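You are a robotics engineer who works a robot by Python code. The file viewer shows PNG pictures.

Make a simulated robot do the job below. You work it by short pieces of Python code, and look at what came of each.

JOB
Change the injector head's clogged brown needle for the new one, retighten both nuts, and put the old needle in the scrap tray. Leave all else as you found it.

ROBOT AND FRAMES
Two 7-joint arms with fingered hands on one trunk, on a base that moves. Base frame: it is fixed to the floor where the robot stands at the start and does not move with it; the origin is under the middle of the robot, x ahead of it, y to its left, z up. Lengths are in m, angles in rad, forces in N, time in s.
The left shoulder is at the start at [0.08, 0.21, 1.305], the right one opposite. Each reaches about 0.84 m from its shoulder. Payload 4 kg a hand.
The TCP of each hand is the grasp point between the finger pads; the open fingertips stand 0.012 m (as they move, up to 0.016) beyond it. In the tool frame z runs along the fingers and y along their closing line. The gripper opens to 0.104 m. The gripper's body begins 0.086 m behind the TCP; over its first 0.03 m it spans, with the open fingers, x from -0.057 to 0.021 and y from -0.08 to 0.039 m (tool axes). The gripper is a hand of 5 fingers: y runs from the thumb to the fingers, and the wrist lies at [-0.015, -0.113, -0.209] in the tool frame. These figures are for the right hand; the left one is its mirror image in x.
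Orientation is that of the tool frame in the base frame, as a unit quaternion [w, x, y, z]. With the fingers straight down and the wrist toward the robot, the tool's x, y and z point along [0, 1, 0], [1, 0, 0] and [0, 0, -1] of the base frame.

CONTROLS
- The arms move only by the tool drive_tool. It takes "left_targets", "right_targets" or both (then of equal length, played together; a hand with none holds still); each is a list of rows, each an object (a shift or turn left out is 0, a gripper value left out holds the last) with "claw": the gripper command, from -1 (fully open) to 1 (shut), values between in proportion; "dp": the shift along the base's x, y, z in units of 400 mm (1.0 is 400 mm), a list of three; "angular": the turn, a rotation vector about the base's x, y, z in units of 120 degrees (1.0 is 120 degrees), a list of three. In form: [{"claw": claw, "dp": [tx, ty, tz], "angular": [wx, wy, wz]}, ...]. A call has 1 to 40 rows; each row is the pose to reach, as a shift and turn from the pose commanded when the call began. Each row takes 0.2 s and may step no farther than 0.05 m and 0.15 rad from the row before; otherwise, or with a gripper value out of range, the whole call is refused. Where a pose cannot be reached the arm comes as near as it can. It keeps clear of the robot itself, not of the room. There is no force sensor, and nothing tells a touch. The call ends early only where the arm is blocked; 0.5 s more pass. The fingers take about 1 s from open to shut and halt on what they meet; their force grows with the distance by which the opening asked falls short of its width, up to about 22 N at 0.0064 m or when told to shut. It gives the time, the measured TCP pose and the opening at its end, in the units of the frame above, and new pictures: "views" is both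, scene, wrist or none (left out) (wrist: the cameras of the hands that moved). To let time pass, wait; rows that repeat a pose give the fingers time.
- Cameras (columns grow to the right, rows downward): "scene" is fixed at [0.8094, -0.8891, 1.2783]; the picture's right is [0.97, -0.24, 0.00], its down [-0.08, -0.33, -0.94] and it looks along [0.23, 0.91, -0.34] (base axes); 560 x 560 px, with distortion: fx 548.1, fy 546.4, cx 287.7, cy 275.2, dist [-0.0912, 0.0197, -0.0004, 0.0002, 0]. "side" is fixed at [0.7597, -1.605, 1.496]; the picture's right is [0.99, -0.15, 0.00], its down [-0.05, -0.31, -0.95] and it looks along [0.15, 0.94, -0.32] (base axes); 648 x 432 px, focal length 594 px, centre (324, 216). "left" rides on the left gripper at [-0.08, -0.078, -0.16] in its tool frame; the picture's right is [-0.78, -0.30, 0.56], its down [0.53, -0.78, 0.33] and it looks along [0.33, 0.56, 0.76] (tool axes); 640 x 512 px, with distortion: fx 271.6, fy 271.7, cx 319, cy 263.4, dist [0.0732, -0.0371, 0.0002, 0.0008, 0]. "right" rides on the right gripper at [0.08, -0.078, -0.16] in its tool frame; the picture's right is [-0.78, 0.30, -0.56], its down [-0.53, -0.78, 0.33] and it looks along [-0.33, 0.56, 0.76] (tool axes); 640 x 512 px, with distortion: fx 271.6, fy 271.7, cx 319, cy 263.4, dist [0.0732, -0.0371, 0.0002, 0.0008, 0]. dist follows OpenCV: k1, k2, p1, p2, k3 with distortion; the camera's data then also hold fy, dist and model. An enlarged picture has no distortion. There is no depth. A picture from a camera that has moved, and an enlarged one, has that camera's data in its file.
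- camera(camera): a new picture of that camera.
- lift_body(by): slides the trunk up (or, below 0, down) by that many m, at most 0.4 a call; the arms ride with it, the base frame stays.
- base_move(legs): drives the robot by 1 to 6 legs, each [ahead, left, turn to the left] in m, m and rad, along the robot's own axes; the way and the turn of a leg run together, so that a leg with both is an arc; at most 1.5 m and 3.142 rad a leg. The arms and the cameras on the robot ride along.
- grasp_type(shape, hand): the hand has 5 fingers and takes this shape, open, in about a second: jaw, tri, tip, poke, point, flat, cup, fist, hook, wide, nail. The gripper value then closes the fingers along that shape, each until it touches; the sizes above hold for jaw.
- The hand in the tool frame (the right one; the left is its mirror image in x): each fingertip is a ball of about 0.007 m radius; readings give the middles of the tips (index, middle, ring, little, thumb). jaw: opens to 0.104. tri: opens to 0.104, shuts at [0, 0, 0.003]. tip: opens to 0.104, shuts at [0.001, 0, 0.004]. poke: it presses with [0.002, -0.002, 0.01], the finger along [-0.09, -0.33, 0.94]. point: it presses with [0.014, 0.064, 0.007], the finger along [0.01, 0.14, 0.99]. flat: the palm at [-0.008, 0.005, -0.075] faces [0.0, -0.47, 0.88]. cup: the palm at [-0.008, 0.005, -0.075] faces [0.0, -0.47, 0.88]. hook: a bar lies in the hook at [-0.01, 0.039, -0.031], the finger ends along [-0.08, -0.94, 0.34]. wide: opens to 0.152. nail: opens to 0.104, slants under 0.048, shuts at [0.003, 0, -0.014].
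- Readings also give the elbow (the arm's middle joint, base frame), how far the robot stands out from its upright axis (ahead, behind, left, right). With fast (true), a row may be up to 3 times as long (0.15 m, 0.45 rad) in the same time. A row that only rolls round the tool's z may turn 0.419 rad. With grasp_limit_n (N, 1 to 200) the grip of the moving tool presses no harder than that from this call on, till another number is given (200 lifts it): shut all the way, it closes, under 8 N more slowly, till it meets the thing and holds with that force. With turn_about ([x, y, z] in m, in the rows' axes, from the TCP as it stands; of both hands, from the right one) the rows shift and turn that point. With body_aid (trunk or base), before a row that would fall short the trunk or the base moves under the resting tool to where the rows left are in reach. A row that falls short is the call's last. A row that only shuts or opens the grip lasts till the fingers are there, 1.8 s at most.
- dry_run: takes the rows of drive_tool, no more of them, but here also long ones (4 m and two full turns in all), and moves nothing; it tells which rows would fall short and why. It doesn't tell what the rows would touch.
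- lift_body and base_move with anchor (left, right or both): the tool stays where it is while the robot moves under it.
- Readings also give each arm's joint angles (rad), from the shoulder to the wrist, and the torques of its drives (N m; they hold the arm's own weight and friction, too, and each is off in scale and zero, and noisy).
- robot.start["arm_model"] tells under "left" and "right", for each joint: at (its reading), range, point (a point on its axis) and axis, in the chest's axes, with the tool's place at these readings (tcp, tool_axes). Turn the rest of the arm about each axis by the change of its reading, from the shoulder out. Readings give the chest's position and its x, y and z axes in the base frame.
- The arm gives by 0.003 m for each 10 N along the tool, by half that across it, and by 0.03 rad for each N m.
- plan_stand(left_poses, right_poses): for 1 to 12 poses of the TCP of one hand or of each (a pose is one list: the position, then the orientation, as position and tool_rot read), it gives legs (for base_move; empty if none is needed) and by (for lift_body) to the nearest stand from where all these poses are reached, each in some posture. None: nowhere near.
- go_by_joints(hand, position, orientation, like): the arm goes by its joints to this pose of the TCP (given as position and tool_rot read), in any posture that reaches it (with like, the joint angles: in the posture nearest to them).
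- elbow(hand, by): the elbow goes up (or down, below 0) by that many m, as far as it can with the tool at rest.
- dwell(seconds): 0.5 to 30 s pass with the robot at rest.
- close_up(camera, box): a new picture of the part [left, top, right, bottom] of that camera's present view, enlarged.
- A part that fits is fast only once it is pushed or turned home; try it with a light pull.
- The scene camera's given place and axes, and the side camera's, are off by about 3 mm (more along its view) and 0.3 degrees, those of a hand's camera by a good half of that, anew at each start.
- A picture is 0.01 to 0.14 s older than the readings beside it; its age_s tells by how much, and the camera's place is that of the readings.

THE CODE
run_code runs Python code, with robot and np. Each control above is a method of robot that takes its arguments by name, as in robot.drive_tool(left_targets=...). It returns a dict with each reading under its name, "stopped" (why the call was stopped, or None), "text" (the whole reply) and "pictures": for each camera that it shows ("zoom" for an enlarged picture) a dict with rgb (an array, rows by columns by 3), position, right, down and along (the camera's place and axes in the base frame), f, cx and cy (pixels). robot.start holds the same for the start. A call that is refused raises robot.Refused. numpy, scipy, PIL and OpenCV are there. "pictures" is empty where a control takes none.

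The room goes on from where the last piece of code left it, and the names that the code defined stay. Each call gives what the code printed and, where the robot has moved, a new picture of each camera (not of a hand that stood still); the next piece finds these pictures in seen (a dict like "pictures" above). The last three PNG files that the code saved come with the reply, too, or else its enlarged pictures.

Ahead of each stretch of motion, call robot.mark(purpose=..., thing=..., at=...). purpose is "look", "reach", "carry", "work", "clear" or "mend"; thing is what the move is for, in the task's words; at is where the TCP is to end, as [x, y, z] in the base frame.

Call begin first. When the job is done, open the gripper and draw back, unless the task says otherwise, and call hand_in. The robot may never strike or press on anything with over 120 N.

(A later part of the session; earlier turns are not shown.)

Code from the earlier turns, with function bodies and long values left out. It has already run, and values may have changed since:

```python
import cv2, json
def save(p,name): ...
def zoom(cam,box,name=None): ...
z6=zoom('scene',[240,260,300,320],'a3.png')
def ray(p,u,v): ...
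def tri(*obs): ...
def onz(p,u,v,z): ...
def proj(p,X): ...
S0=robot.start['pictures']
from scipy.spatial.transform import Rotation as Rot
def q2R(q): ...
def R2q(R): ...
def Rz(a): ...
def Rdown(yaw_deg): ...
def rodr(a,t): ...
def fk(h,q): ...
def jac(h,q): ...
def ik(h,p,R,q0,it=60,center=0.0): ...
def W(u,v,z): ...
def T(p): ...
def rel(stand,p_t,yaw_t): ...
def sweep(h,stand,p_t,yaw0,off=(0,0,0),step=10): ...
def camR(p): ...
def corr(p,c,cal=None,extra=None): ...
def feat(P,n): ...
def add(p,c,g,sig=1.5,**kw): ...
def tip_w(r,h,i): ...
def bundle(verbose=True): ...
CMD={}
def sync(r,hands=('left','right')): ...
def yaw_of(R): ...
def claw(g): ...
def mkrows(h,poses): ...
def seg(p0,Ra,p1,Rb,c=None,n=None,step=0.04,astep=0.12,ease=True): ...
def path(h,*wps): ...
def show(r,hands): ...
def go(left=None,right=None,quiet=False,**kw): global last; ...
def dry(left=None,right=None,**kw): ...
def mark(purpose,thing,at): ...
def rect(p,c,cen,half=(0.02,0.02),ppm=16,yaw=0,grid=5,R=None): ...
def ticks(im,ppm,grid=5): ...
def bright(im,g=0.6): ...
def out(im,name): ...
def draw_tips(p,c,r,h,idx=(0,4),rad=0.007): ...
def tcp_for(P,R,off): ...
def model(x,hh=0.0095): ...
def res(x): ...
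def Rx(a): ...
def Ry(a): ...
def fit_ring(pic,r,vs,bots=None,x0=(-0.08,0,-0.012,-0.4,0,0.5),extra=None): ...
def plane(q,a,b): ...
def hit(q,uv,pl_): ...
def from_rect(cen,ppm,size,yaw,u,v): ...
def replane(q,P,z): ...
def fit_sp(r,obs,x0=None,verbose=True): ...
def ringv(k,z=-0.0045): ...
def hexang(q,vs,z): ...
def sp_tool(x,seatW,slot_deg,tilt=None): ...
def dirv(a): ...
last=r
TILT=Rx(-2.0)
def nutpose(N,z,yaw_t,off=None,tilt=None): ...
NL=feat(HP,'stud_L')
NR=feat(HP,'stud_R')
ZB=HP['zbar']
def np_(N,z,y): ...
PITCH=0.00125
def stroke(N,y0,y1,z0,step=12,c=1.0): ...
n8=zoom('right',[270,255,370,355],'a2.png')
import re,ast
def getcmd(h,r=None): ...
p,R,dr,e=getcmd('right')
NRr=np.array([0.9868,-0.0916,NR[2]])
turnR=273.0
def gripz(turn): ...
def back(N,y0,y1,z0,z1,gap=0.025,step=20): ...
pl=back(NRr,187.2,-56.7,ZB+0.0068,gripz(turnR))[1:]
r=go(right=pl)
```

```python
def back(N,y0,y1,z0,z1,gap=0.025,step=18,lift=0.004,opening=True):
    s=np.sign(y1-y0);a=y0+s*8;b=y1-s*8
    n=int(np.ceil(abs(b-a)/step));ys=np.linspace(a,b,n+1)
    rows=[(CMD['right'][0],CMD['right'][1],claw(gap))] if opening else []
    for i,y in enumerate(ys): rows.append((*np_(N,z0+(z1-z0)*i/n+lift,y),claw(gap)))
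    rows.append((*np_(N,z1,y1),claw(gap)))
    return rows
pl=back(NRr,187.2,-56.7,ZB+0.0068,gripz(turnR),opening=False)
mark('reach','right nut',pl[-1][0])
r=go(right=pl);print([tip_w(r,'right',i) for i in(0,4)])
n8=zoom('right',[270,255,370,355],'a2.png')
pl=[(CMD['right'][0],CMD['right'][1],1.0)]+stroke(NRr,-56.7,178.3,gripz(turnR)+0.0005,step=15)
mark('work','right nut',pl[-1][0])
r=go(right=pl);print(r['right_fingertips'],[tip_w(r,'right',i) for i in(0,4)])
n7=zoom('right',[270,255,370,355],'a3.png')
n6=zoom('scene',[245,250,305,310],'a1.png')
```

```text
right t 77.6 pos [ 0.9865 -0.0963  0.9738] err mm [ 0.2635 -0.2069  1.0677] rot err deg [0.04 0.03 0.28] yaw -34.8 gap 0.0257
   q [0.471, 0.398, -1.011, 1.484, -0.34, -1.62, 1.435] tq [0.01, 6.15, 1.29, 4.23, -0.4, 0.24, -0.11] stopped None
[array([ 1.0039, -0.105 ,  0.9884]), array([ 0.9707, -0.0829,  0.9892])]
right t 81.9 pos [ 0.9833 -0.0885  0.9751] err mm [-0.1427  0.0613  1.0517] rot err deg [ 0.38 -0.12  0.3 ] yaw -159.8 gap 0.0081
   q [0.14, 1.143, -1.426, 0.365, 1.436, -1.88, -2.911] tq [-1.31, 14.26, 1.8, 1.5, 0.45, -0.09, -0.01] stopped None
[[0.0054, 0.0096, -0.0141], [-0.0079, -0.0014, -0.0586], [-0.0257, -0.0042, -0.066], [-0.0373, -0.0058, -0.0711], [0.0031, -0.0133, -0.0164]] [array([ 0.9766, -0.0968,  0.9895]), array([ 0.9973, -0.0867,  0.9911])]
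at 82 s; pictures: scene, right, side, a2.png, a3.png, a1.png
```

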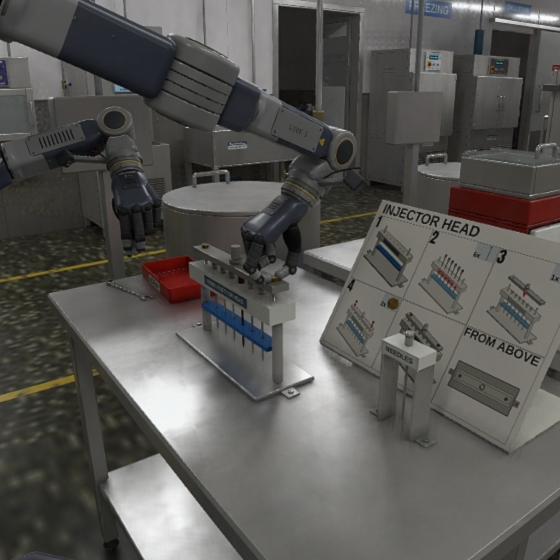

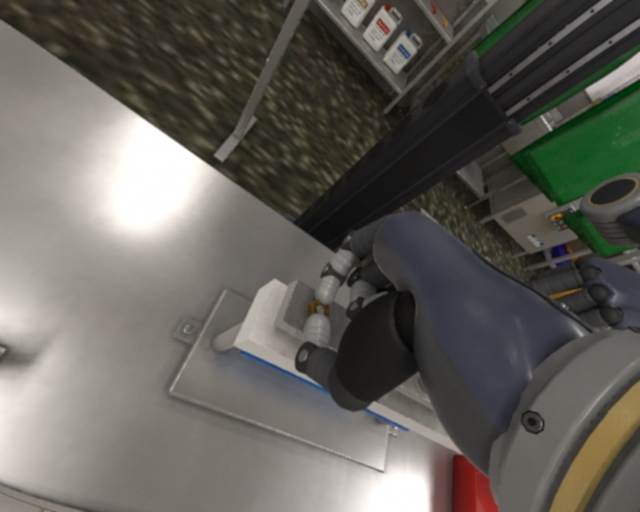

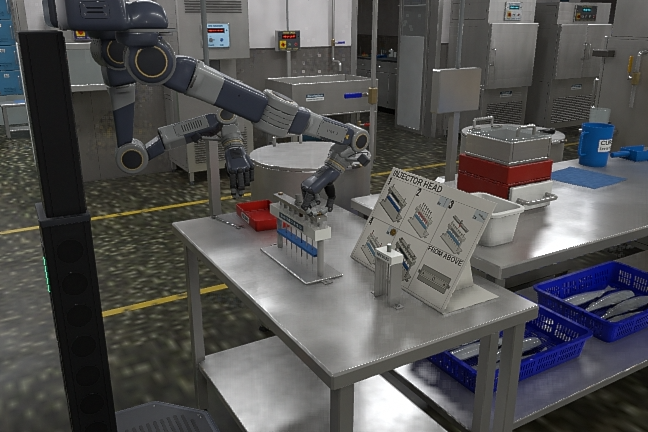

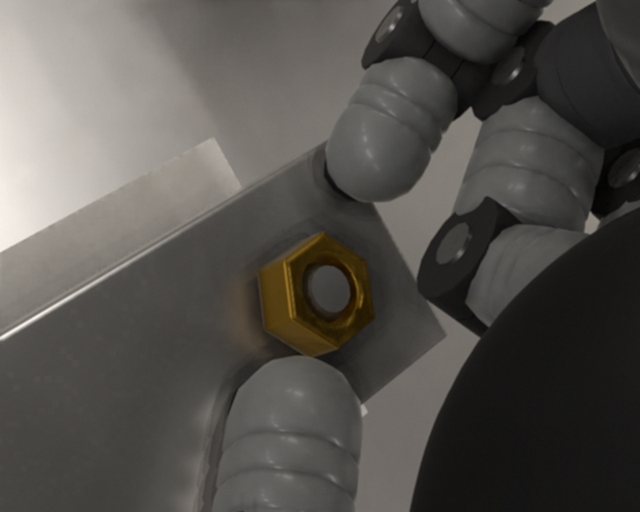

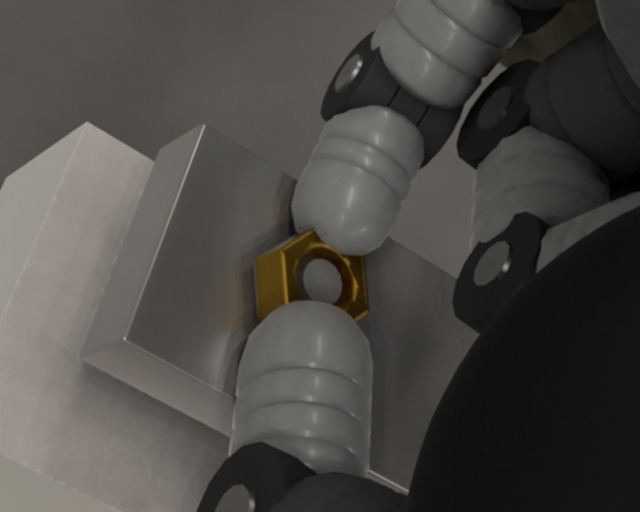

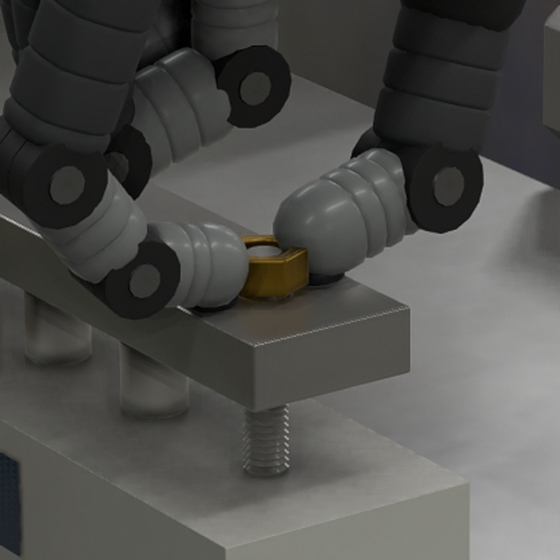

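```python
turnR=508.0;offR=np.array([0.0035,-0.0009,-0.015])
def cycle(N,turn,ycur,y0,y1,what,zc=None,dz=0.0005,quiet=True):
    z0=gripz(turn) if zc is None else zc
    zcur=(CMD['right'][0]+CMD['right'][1]@offR)[2]
    pl=back(N,ycur,y0,zcur,z0)
    mark('reach',what,pl[-1][0]);r=go(right=pl,quiet=quiet)
    a=zoom('right',[270,255,370,355]);s0=zoom('scene',box_)
    e0=(np.array(r['right_position'])-CMD['right'][0])*1e3
    pl=[(CMD['right'][0],CMD['right'][1],1.0)]+stroke(N,y0,y1,z0+dz,step=15)
    mark('work',what,pl[-1][0]);r=go(right=pl,quiet=quiet)
    b=zoom('right',[270,255,370,355]);s=zoom('scene',box_)
    print('turn',turn+y1-y0,'err0',e0.round(1),'err1',((np.array(r['right_position'])-CMD['right'][0])*1e3).round(1),'yaw',round((yaw_of(q2R(r['right_tool_rot']))-21.6)%360,1),'gap',r['right_finger_gap'],'tips',[tip_w(r,'right',i) for i in(0,4)],'q7',r['right_joint angles'][6],'chest',r['chest position'][2])
    return turn+y1-y0,a,b,s,s0
def sheet(rows,name,crop=None):
    ims=[]
    for row in rows:
        ims.append(np.hstack([cv2.resize(p['rgb'][(p['rgb'].shape[0]//2-130):(p['rgb'].shape[0]//2+130),(p['rgb'].shape[1]//2-150):(p['rgb'].shape[1]//2+150)],(360,312),interpolation=cv2.INTER_CUBIC) for p in row]))
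    out(np.vstack(ims),name)
box_=[245,250,305,310];rows_=[]
for k in range(3):
    turnR,a,b,s,s0=cycle(NRr,turnR,178.3,-61.7,178.3,'right nut');rows_.append((a,b,s))
    if not 0.005<last['right_finger_gap']<0.015: break
sheet(rows_,'a1.png')
```

```text
turn 748.0 err0 [-0.5 -0.1  2.4] err1 [-0.5 -0.2  0.7] yaw 178.8 gap 0.0082 tips [array([ 0.9769, -0.0972,  0.9886]), array([ 0.9975, -0.0881,  0.9902])] q7 -2.934 chest 1.4061
turn 988.0 err0 [1.  1.  2.7] err1 [0.3 0.2 1.1] yaw 178.6 gap 0.0077 tips [array([ 0.9774, -0.0957,  0.9901]), array([ 0.9983, -0.0874,  0.9909])] q7 -2.932 chest 1.405
turn 1228.0 err0 [0.6 0.2 1.4] err1 [-1.2 -0.5  0.6] yaw 178.6 gap 0.0084 tips [array([ 0.9759, -0.0974,  0.9899]), array([ 0.9958, -0.0887,  0.9904])] q7 -2.936 chest 1.4069
at 107 s; pictures: scene, side, a1.png
```

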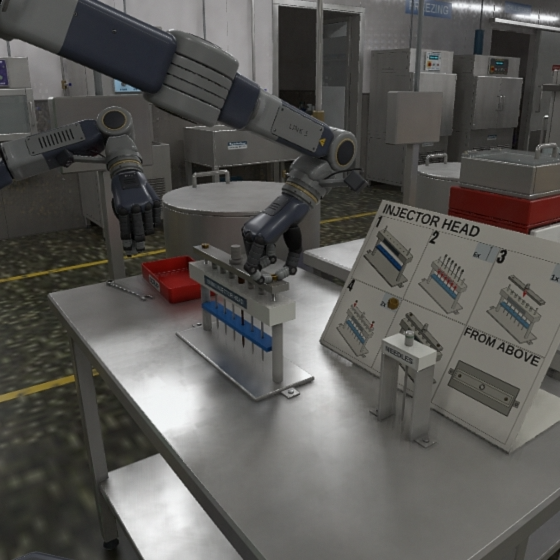

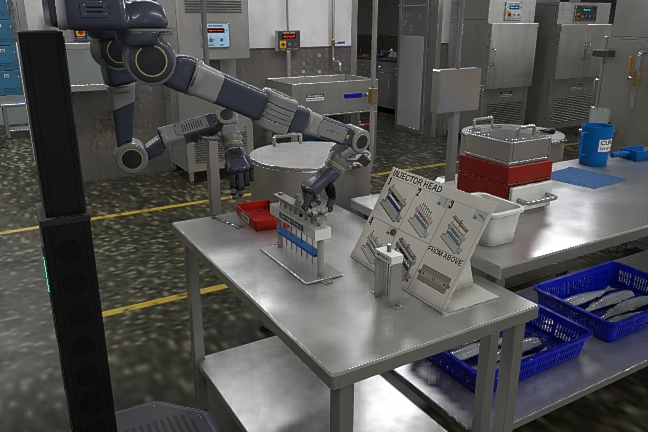

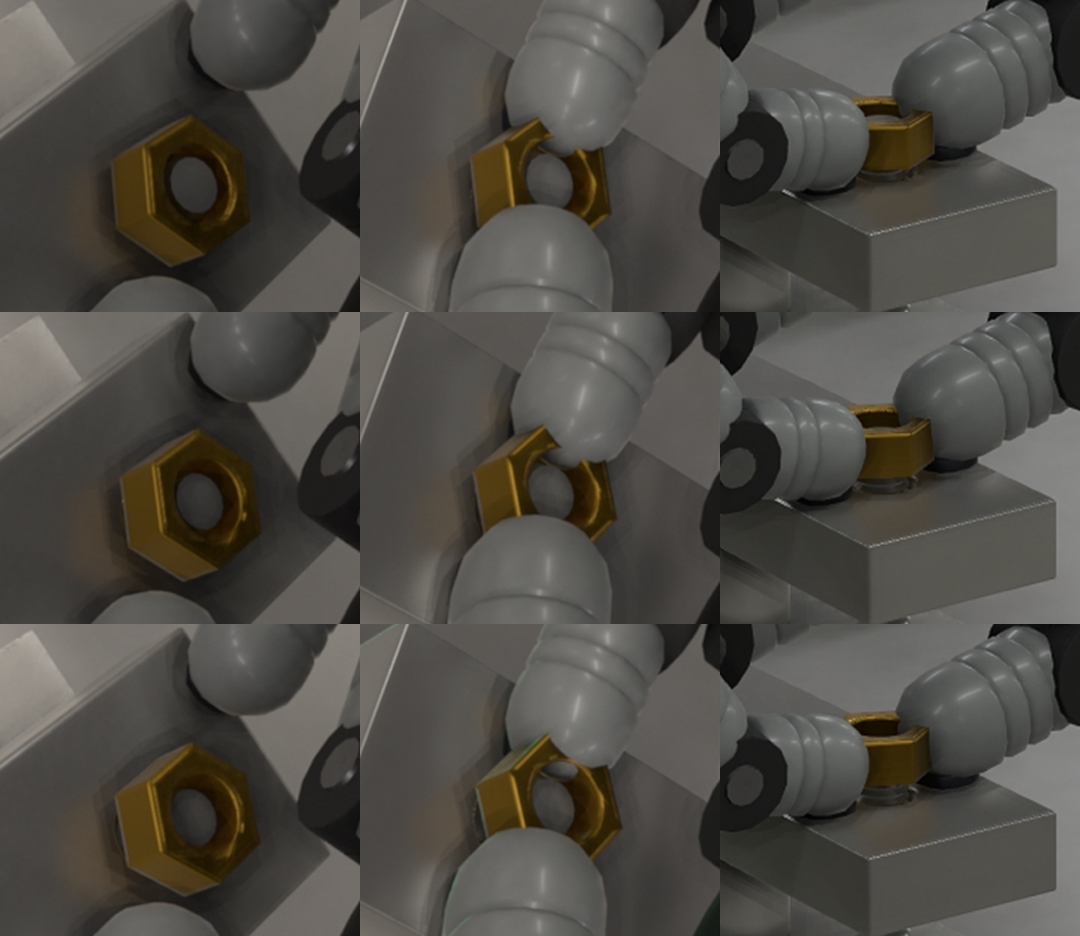

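```python
def draw_nut(p,c,N,zb,ang,scale=2,col=(0,255,0),im=None,half=110):
    q=corr(p,c);cen=proj(q,[N[0],N[1],zb+0.003])
    im=cv2.resize(p['rgb'],None,fx=scale,fy=scale,interpolation=cv2.INTER_CUBIC) if im is None else im
    for z in(zb,zb+0.0065):
        pts=np.array([(proj(q,[N[0]+0.0075*np.cos(t),N[1]+0.0075*np.sin(t),z])+0.5)*scale-0.5 for t in np.radians(ang+60*np.arange(6))])
        for P in pts: cv2.circle(im,(int(round(P[0])),int(round(P[1]))),2,col,-1)
    x,y=(cen*scale).astype(int);h=half*scale//2*1
    return np.ascontiguousarray(im[max(0,y-h):y+h,max(0,x-h):x+h])
ims=[cv2.resize(draw_nut(z6,'scene',NR,ZB,21.7,half=150),(450,450)),cv2.resize(draw_nut(rows_[2][2],'scene',NR,ZB+0.00125*1228/360,178.3+21.6+30,half=150),(450,450))]
out(np.hstack(ims),'a1.png')
```

```text
at 107 s; pictures: a1.png
```

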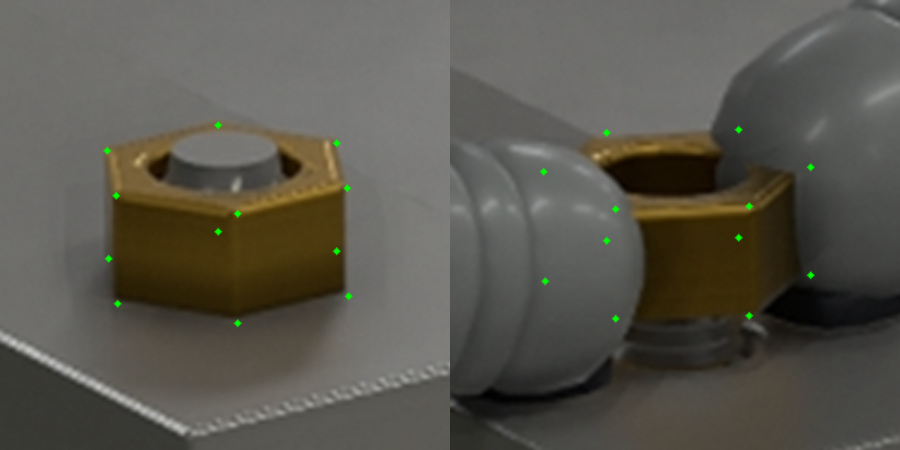

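```python
def gripz(turn): return max(ZB+0.0058,ZB+PITCH*turn/360+0.0020)
turnR,a,b,s,s0=cycle(NRr,turnR,178.3,-61.7,178.3,'right nut',dz=0.0022)
out(np.hstack([cv2.resize(draw_nut(s,'scene',NR,ZB+0.00125*turnR/360,178.3+21.6+30,half=150),(450,450)),cv2.resize(b['rgb'][130:400,190:460],(450,450)),cv2.resize(a['rgb'][130:400,190:460],(450,450))]),'a1.png')
```

```text
Traceback (most recent call last):
  File "code61", line 3, in <module>
    turnR,a,b,s,s0=cycle(NRr,turnR,178.3,-61.7,178.3,'right nut',dz=0.0022)
                   ~~~~~^^^^^^^^^^^^^^^^^^^^^^^^^^^^^^^^^^^^^^^^^^^^^^^^^^^
  File "code59", line 11, in cycle
    mark('work',what,pl[-1][0]);r=go(right=pl,quiet=quiet)
                                  ~~^^^^^^^^^^^^^^^^^^^^^^
  File "code15", line 41, in go
    r=robot.drive_tool(**a,**kw);last=r
Refused: row 2 steps farther than a row can; nothing moved
at 112 s; pictures: scene, right, side, 198_zoom.png, 199_zoom.png
```

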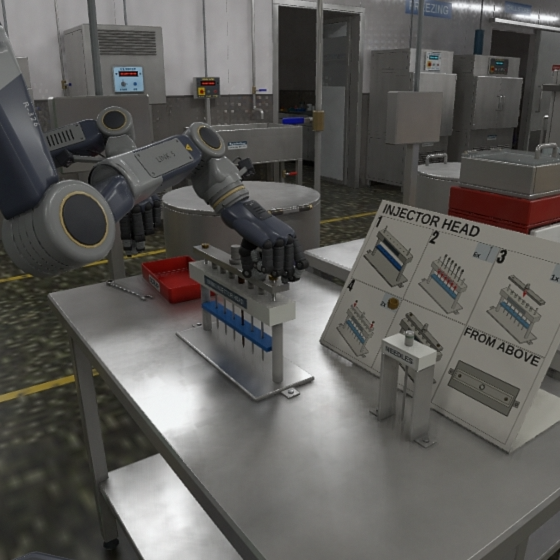

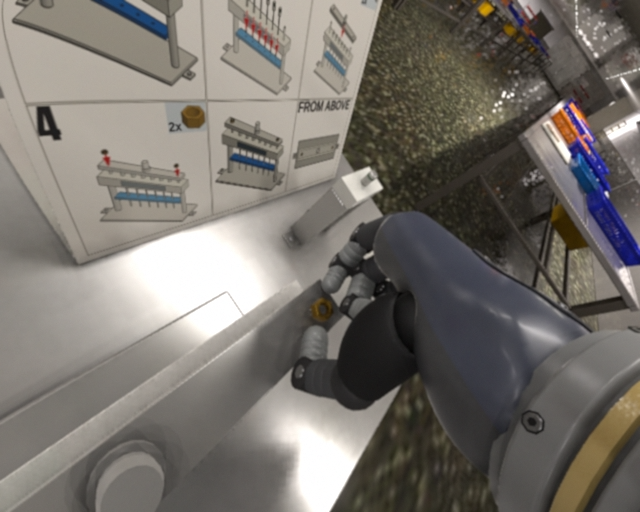

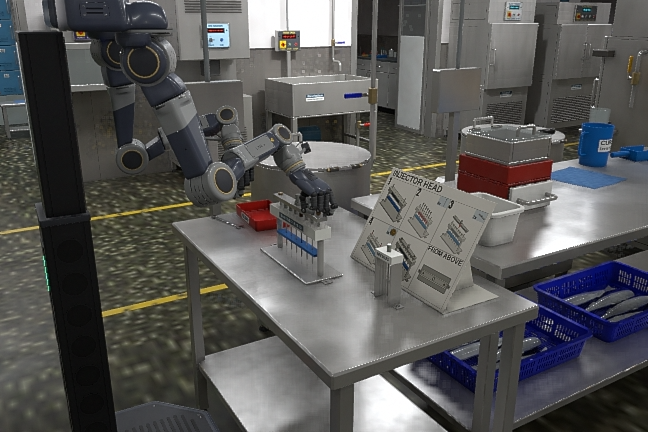

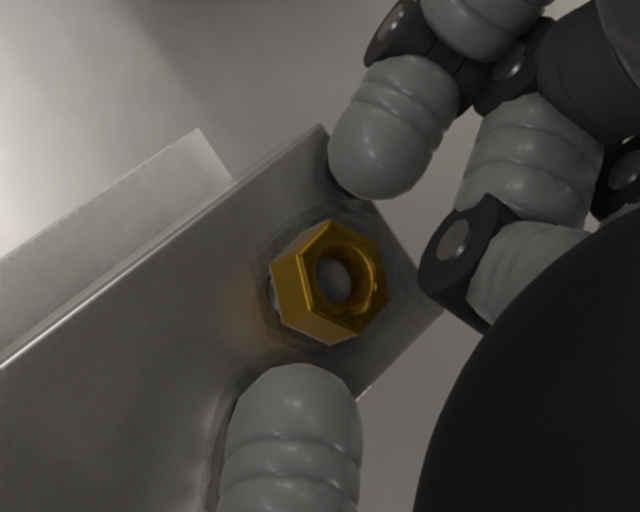

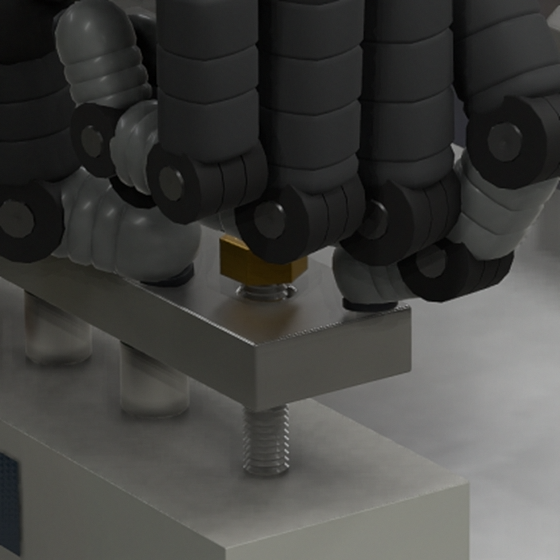

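```python
def stroke(N,y0,y1,z0,step=15,c=1.0,dz=0.0):
    n=int(np.ceil(abs(y1-y0)/step));ys=np.linspace(y0,y1,n+1)[1:]
    return [(*np_(N,z0+np.sign(dz)*min(abs(dz),0.0005*(i+1))+PITCH*(y-y0)/360,y),c) for i,y in enumerate(ys)]
def turnit(N,turn,y0,y1,what,z0,dz,step=15):
    pl=[(CMD['right'][0],CMD['right'][1],1.0)]+stroke(N,y0,y1,z0,step=step,dz=dz)
    mark('work',what,pl[-1][0]);r=go(right=pl,quiet=True)
    b=zoom('right',[270,255,370,355]);s=zoom('scene',box_)
    print('turn',turn+y1-y0,'err1',((np.array(r['right_position'])-CMD['right'][0])*1e3).round(1),'yaw',round((yaw_of(q2R(r['right_tool_rot']))-21.6)%360,1),'gap',r['right_finger_gap'],'tips',[tip_w(r,'right',i) for i in(0,4)],'q7',r['right_joint angles'][6],'chest',r['chest position'][2])
    return turn+y1-y0,b,s
def cycle(N,turn,ycur,y0,y1,what,zc=None,dz=0.0005,step=15):
    z0=gripz(turn) if zc is None else zc
    zcur=(CMD['right'][0]+CMD['right'][1]@offR)[2]
    pl=back(N,ycur,y0,zcur,z0)
    mark('reach',what,pl[-1][0]);r=go(right=pl,quiet=True)
    a=zoom('right',[270,255,370,355]);s0=zoom('scene',box_)
    print('err0',((np.array(r['right_position'])-CMD['right'][0])*1e3).round(1),end=' ')
    t,b,s=turnit(N,turn,y0,y1,what,z0,dz,step)
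    return t,a,b,s,s0
def show3(N,turn,yaw,s,b,a=None,name='a1.png'):
    ims=[cv2.resize(draw_nut(s,'scene',N,ZB+0.00125*turn/360,yaw+21.6+30,half=130),(450,450)),cv2.resize(b['rgb'][130:400,190:460],(450,450))]
    if a is not None: ims.append(cv2.resize(a['rgb'][130:400,190:460],(450,450)))
    out(np.hstack(ims),name)
print(turnR)
turnR,b,s=turnit(NRr,turnR,-61.7,178.3,'right nut',gripz(turnR),0.0022)
show3(NR,turnR,178.3,s,b)
```

```text
1228.0
turn 1468.0 err1 [0.1 1.2 0.9] yaw 178.6 gap 0.0071 tips [array([ 0.9768, -0.0945,  0.9913]), array([ 0.9986, -0.0863,  0.9929])] q7 -2.913 chest 1.4057
at 116 s; pictures: scene, right, side, a1.png
```

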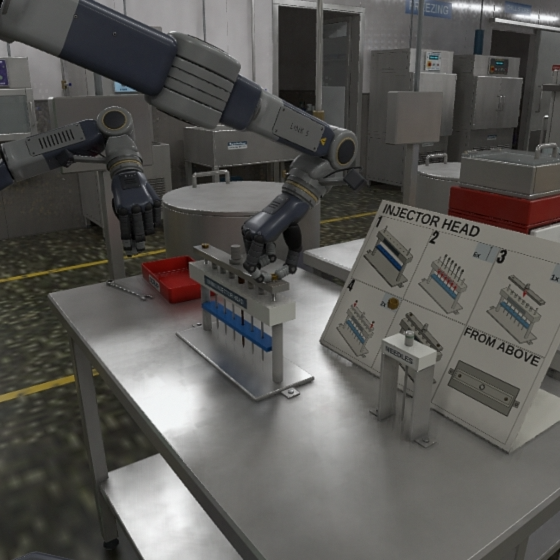

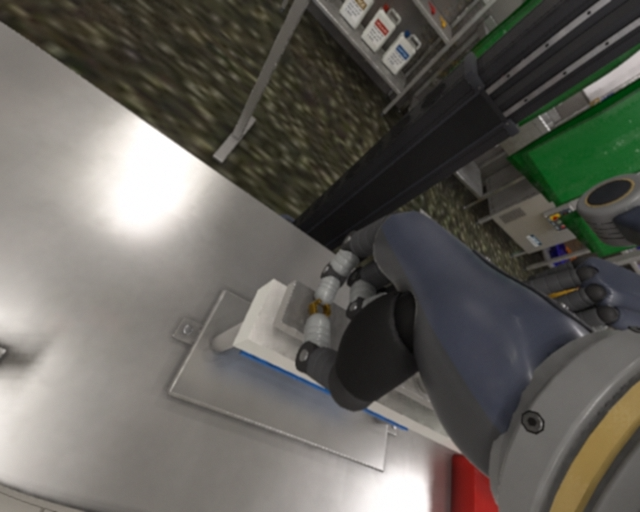

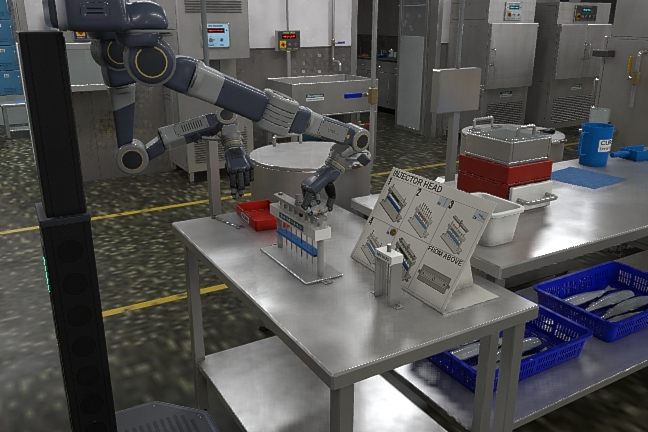

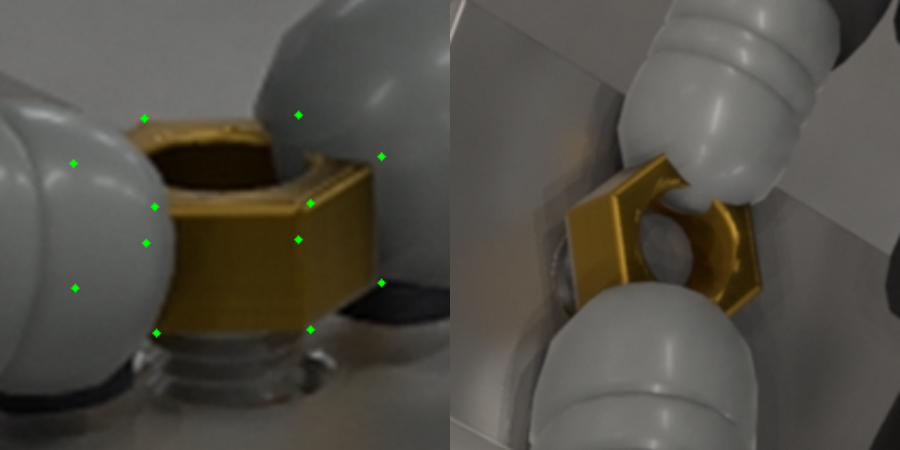

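```python
turnR,a,b,s,s0=cycle(NRr,turnR,178.3,-61.7,178.3,'right nut',dz=0.0025)
show3(NR,turnR,178.3,s,b,a)
```

```text
err0 [-0.2  1.1  1.5] turn 1708.0 err1 [0.1 0.4 0.3] yaw 178.8 gap 0.0075 tips [array([ 0.9766, -0.0946,  0.9917]), array([ 0.9997, -0.0867,  0.9924])] q7 -2.911 chest 1.4055
at 125 s; pictures: scene, side, a1.png
```

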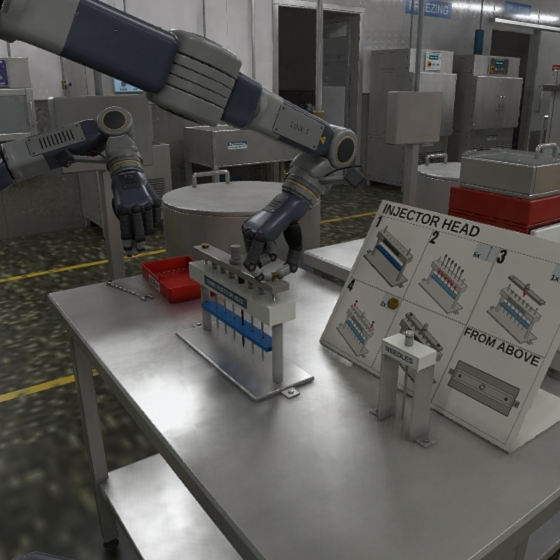

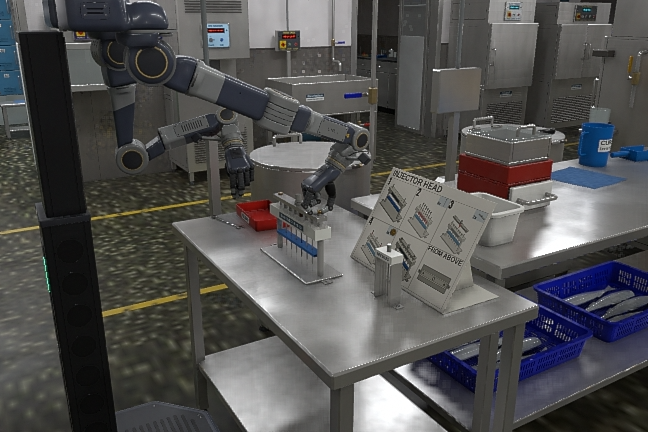

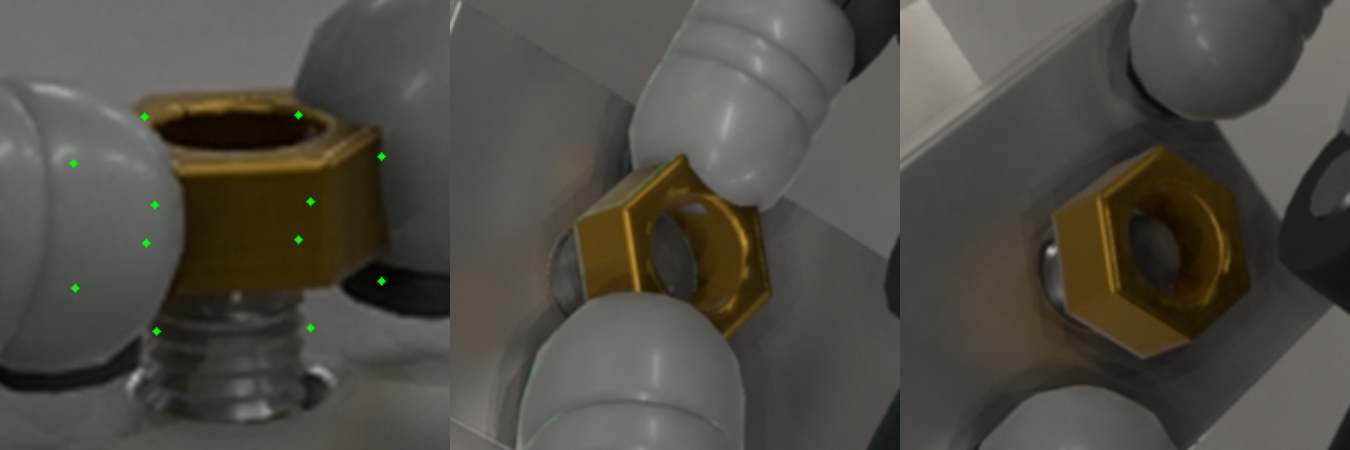

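```python
def smooth_path(P,Y,c=1.0,step=0.035,ystep=8.0,tilt=None,off=None):
    """P: waypoints of the pinch point, Y: table yaws; corners rounded; returns poses"""
    from scipy.interpolate import PchipInterpolator
    P=np.array(P,float);Y=np.array(Y,float)
    d=np.maximum(np.linalg.norm(np.diff(P,axis=0),axis=1)/step,np.abs(np.diff(Y))/ystep);d=np.maximum(d,1.0);s=np.r_[0,np.cumsum(d)]
    f=PchipInterpolator(s,np.c_[P,Y]);n=int(np.ceil(s[-1]))
    while True:
        Q=f(np.linspace(0,s[-1],n+1))
        if np.linalg.norm(np.diff(Q[:,:3],axis=0),axis=1).max()<0.045 and np.abs(np.diff(Q[:,3])).max()<8.4: break
        n+=1
    res=[]
    for q in Q[1:]:
        R=Rdown(q[3]+21.6)@(TILT if tilt is None else tilt);res.append((tcp_for(q[:3],R,offR if off is None else off),R,c))
    return res
def pinch(h='right',off=None): return CMD[h][0]+CMD[h][1]@(offR if off is None else off)
ZT=0.8003
restR=W(0.775,-0.50,ZT)
c0=pinch()
pl=smooth_path([c0,c0+[0,0,0.008],c0+[0,0,0.02],W(0.80,-0.485,1.0),W(0.775,-0.50,0.90),restR+[0,0,0.03],restR+[0,0,0.014],restR+[0,0,0.0075]],[178.3,178.3,170,75,15,0,0,0])
print(len(pl),dry(right=pl))
mark('carry','right nut',pl[-1][0])
r=go(right=pl);print(r['right_fingertips'],[tip_w(r,'right',i) for i in(0,4)])
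o1=zoom('right',[270,255,370,355],'a1.png')
c=proj(corr(S0['scene'],'scene'),restR);box2=[int(c[0]-30),int(c[1]-35),int(c[0]+30),int(c[1]+25)]
o2=zoom('scene',box2,'a2.png')
```

```text
29 every row is in reach
right fingertips at the last pose, as now bent (base frame): [[0.915, -0.177, 0.807], [0.906, -0.192, 0.851], [0.911, -0.209, 0.859], [0.914, -0.22, 0.863], [0.892, -0.185, 0.807]]
right t 131.6 pos [ 0.9077 -0.182   0.7947] err mm [0.7643 1.9007 1.8595] rot err deg [0.07 0.2  0.42] yaw 22.0 gap 0.0075
   q [1.808, 0.51, -2.286, 1.288, 0.014, -0.354, 0.604] tq [-0.51, 3.32, 2.73, 4.1, -0.11, 0.78, -0.07] stopped None
[[0.0038, 0.01, -0.0128], [-0.0079, -0.0018, -0.0577], [-0.0247, -0.0038, -0.065], [-0.0379, -0.0048, -0.0696], [0.0033, -0.0135, -0.0151]] [array([ 0.9152, -0.1749,  0.8078]), array([ 0.8935, -0.1842,  0.8094])]
at 132 s; pictures: scene, right, side, a1.png, a2.png
```

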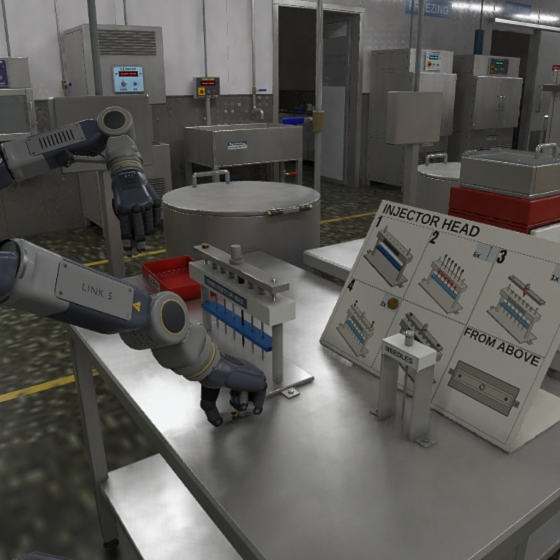

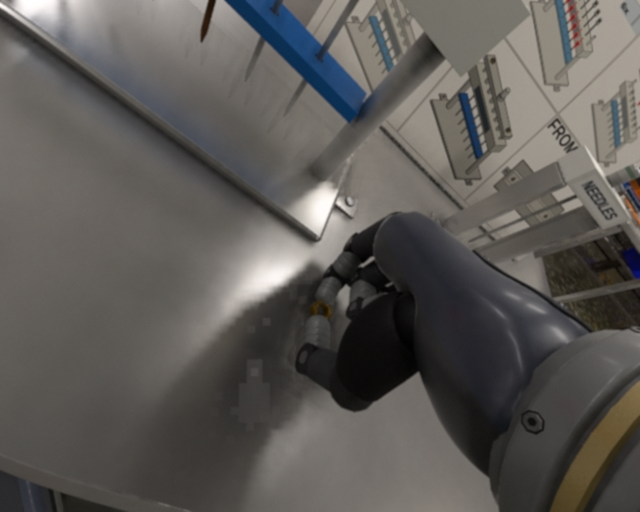

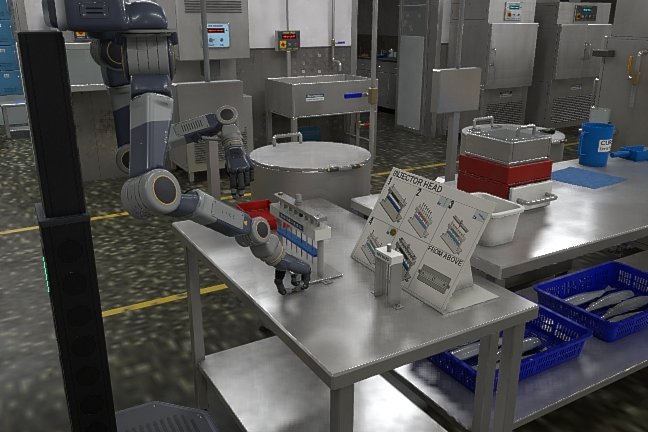

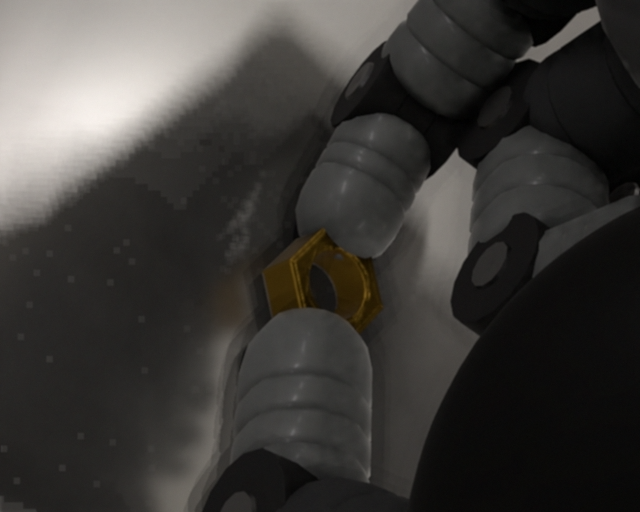

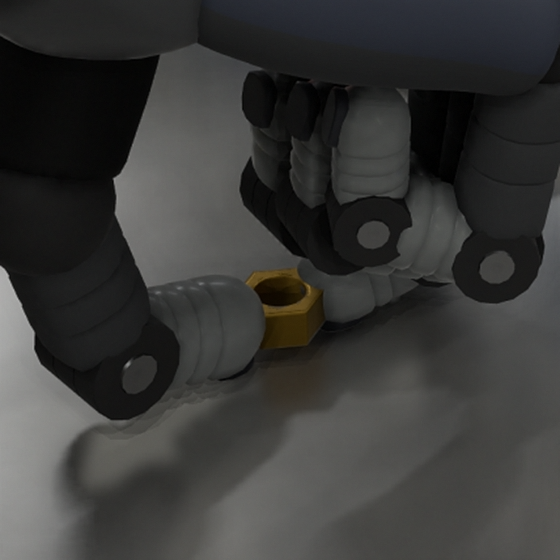

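```python
OFF={'right':offR,'left':np.array([-0.0032,-0.0009,-0.015])}
def hp_(h,N,z,y):
    R=Rdown(y+21.6)@TILT;return tcp_for([N[0],N[1],z],R,OFF[h]),R
pR,RR_=CMD['right']
mark('clear','right nut',pR+[0,0,0.05])
r=go(right=[(pR-[0,0,0.001],RR_,claw(0.014)),(pR-[0,0,0.001],RR_,claw(0.026))])
o3=zoom('right',[270,255,370,355],'a1.png')
r=go(right=seg(pR,RR_,pR+[0,0,0.05],RR_,None,n=3),quiet=True)
o4=zoom('right',[250,270,350,370],'a2.png')
p,R,dr,e=getcmd('left');print(p,last['left_position'],CMD['left'][0],dr,e)
cl=pinch('left',OFF['left'])
pl=smooth_path([cl,W(0.80,-0.205,1.025),[NL[0],NL[1],1.008]],[-101.7,-125,-150],c=claw(0.026),off=OFF['left'])
for rng in([-150,-170,-180,-190,-200,-210],list(range(-130,100,20))):
    print(dry(left=pl+[(*hp_('left',NL,0.99,y),None) for y in rng]))
```

```text
right t 133.1 pos [ 0.9077 -0.1817  0.7943] err mm [0.7643 2.2007 2.4595] rot err deg [-0.19  0.23  0.57] yaw 22.2 gap 0.0317
   q [1.791, 0.517, -2.286, 1.286, -0.002, -0.356, 0.635] tq [-0.16, 4.46, 1.91, 3.85, -0.08, 0.48, -0.02] stopped None
[0.7726 0.0947 0.9939] [0.7718, 0.092, 0.9929] [0.7732 0.0964 0.9939] [0.4031 0.0623 1.5551] 0.0007221949035851605
left hand would fall short: row 10, 11, 12, 13 (row 10: joint 4 at its end (1 is at the shoulder); short by 0.003 m and 0.157 rad; the last pose is in reach with the trunk moved by -0.05 m; with body_aid the robot looks for a place from which the rows are in reach)
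left fingertips at the last pose, as now bent (base frame): [[0.901, 0.125, 0.973], [0.902, 0.107, 0.977], [0.902, 0.091, 1.04], [0.901, 0.079, 1.045], [0.89, 0.119, 0.979]]
left hand would fall short: row 19 (row 19: joint 4 at its end (1 is at the shoulder); short by 0.002 m and 1.501 rad; another posture of the arm reaches the last pose; with body_aid the robot looks for a place from which the rows are in reach)
left fingertips at the last pose, as now bent (base frame): [[0.905, 0.122, 0.973], [0.89, 0.113, 0.977], [0.877, 0.105, 1.04], [0.866, 0.1, 1.045], [0.895, 0.129, 0.979]]
at 134 s; pictures: scene, right, side, a1.png, a2.png
```

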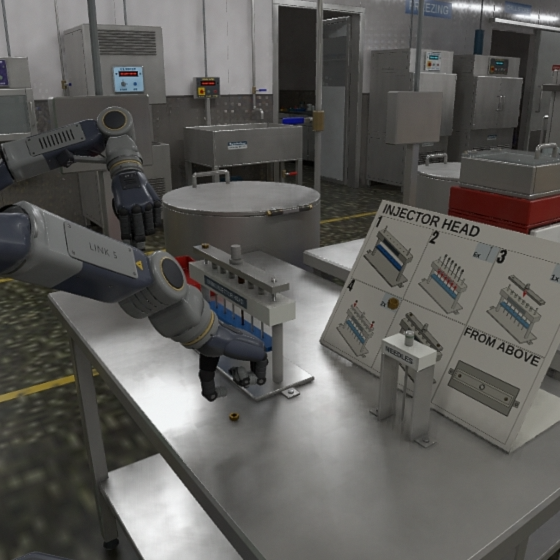

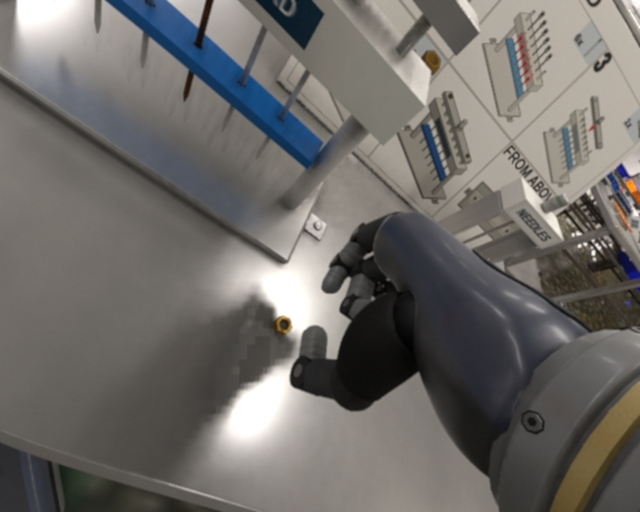

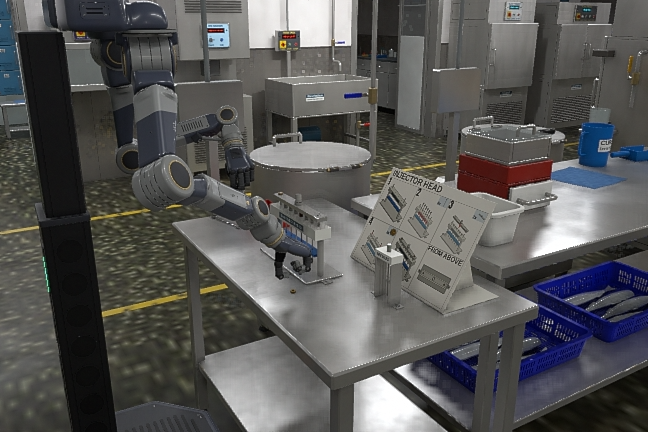

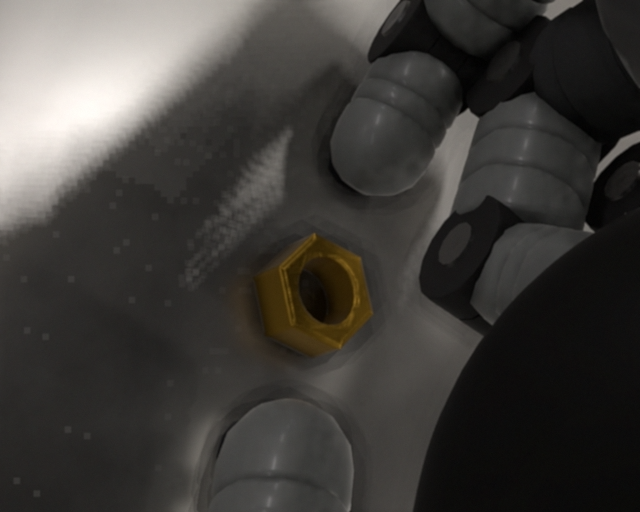

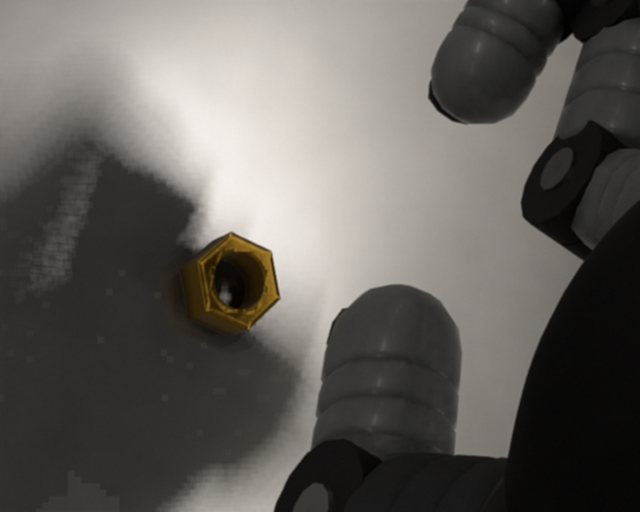

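```python
mark('reach','left nut',pl[-1][0])
r=robot.grasp_type(shape='nail',hand='left');last=r
r=go(left=pl);print(r['left_fingertips'],[tip_w(r,'left',i) for i in(0,4)],NL)
boxL=[178,218,238,278]
p1=zoom('left',[280,250,380,370],'a2.png')
p2=zoom('scene',[165,205,245,285],'a1.png')
for y in(-170,-175): print(y,dry(left=[(*hp_('left',NL,0.988,y),None)])[:120])
for y in(70,75,80): print(y,dry(left=[(*hp_('left',NL,0.988,yy),None) for yy in np.linspace(-140,y,15)])[:120])
```

```text
left t 137.7 pos [0.9036 0.1162 0.9929] err mm [ 0.4599 -2.2619 -0.1405] rot err deg [0.25 0.19 0.07] yaw -128.3 gap 0.0253
   q [-0.143, 0.997, -0.445, 0.456, 0.908, -1.841, -2.21] tq [0.37, 14.26, 1.11, 5.14, 0.62, -0.56, 0.03] stopped None
[[-0.0017, 0.0198, -0.0127], [0.0084, -0.005, -0.0472], [0.0245, -0.0073, -0.0546], [0.036, -0.0081, -0.0606], [-0.0018, -0.0208, -0.0149]] [array([0.8903, 0.102 , 1.0063]), array([0.9154, 0.134 , 1.0071])] [0.9015 0.1216 0.9897]
-170 every row is in reach
left fingertips at the last pose, as now bent (base frame): [[0.884, 0.108, 0.987], [0.911, 0.112,
-175 left hand would fall short: row 1 (row 1: joint 4 at its end (1 is at the shoulder); short by 0.005 m and 0.105 rad; the
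70 left hand would fall short: row 13, 14, 15 (row 13: joint 4 at its end (1 is at the shoulder); short by 0.002 m and 2.60
75 left hand would fall short: row 13, 14, 15 (row 13: joint 4 at its end (1 is at the shoulder); short by 0.003 m and 2.47
80 left hand would fall short: row 12, 13, 14, 15 (row 12: joint 4 at its end (1 is at the shoulder); short by 0.002 m and
at 138 s; pictures: scene, left, side, a2.png, a1.png
```

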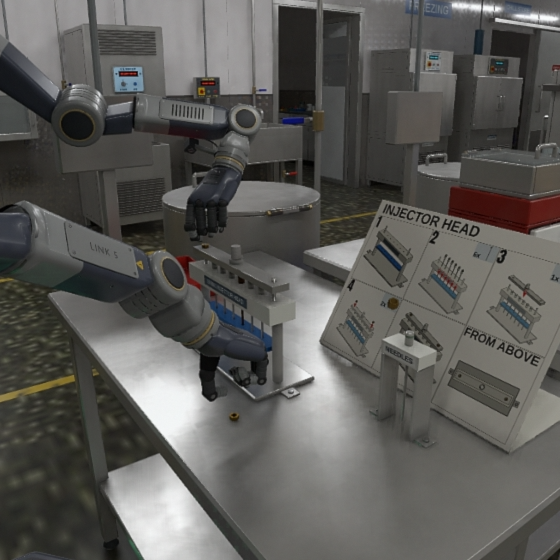

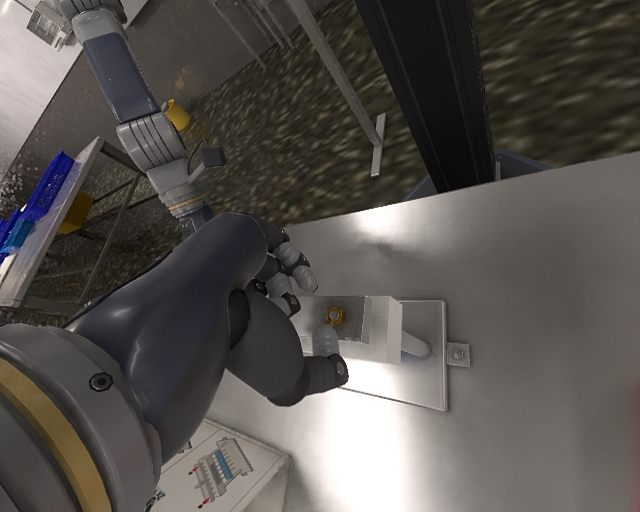

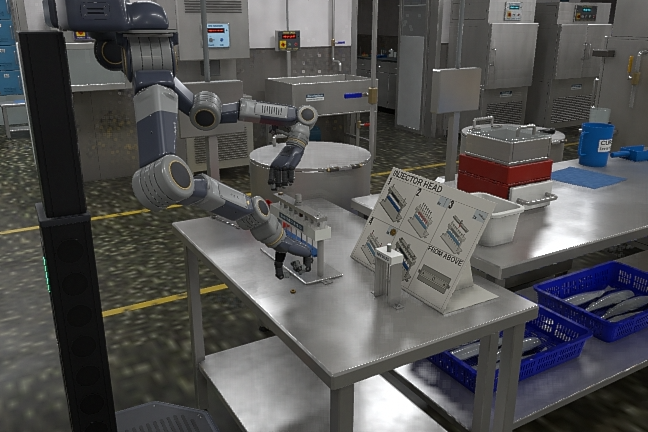

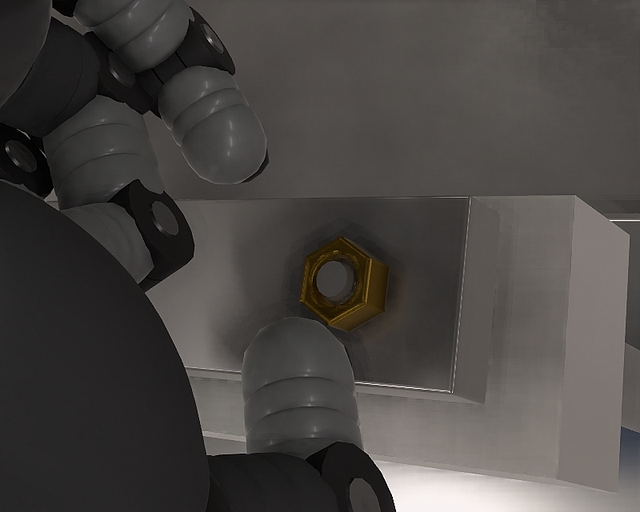

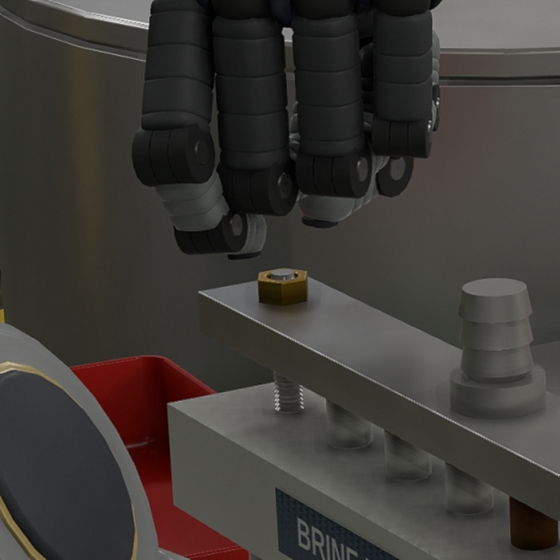

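```python
def dry(left=None,right=None,**kw):
    a={}
    for h,v in(('left',left),('right',right)):
        if not v: continue
        rows=mkrows(h,v);prev=np.zeros(3)
        for row in rows:
            w=np.array(row['angular']);n=np.linalg.norm(w)
            if n>1e-6:
                w2=w*(n-3)/n
                if np.linalg.norm(w2-prev)<np.linalg.norm(w-prev): w=w2
            row['angular']=[float(x) for x in w];prev=w
        a[h+'_targets']=rows
    return robot.dry_run(**a,**kw)['text'].split('\n')[0]
for y in(70,80,90,100): print(y,dry(left=[(*hp_('left',NL,0.988,yy),None) for yy in np.linspace(-140,y,15)])[:160])
print('stud by this view',onz(corr(p1,'left'),333,280,NL[2]))
add(p1,'left','l3',stud_L=(333,280),blkt_FL=(575,196),blkb_FL=(629,234),blkt_BL=(558,478))
HP=bundle();NL=feat(HP,'stud_L');NR=feat(HP,'stud_R');ZB=HP['zbar'];print(NL,NR)
print('stud by this view',onz(corr(p1,'left'),333,280,NL[2]))
out(draw_tips(p1,'left',last,'left'),'a1.png')
```

```text
70 every row is in reach
80 every row is in reach
90 every row is in reach
100 every row is in reach
stud by this view [0.9026 0.1231 0.9897]
hx 0.9444 +- 0.37; hy 0.0147 +- 0.34; yaw 0.3771 +- 1.48; s 0.1151 +- 0.25; zs 0.9896 +- 0.79; bw 0.0157 +- 0.09; bl 0.1348 +- 0.26; zbar 0.9821 +- 0.78; zbarb 1.0129 +- 0.79; bt 0.0113 +- 0.29; kw 0.0249 +- 0.11; kl 0.1401 +- 0.26; zk 0.95 +- 0.81; kt 0.0295 +- 0.3; bo 0.1621 +- 0.47; zbo 0.8058 +- 1.08; pw 0.0579 +- 0.29; pl 0.1478 +- 0.41; zp 0.8059 +- 1.04; 
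scene [ 1.0527 -2.5699  4.6087] [ 0.345   0.0956 -0.0735]
side [ 0.338   1.1663 -1.9456] [-0.1491  0.1678 -0.1063]
left [-0.7329 -0.4606 -3.0849] [-0.1202  0.0431  0.147 ]
right [ 0.6548 -0.2713  1.0117] [ 0.047  -0.056   0.0814]
l0 [-0.1322  0.0302 -0.0094] [ 0.0412 -0.0203  0.0453]
l1 [ 0.0406  0.0027 -0.0455] [-0.012   0.014   0.0209]
l2 [ 0.1212  0.2658 -0.0974] [-0.0374  0.011  -0.0164]
l3 [-0.1906 -0.3033  0.0763] [ 0.0254 -0.0158  0.0128]
r0 [-0.5109 -0.0499 -0.1936] [ 0.0367 -0.1626 -0.0669]
r1 [-0.1921 -0.0588  0.1062] [ 0.0113 -0.0179  0.021 ]
r2 [ 0.2964  0.0493 -0.0586] [-0.0077  0.026  -0.0005]
res scene None [ 0.9712 -0.1377  1.0471] [-11.2318  -2.4094]
res side None [ 0.9712 -0.1377  1.0471] [-6.5423 -0.1406]
[0.9021 0.1217 0.9896] [ 0.9868 -0.0922  0.9896]
stud by this view [0.9024 0.1224 0.9896]
at 138 s; pictures: scene, side, a1.png
```

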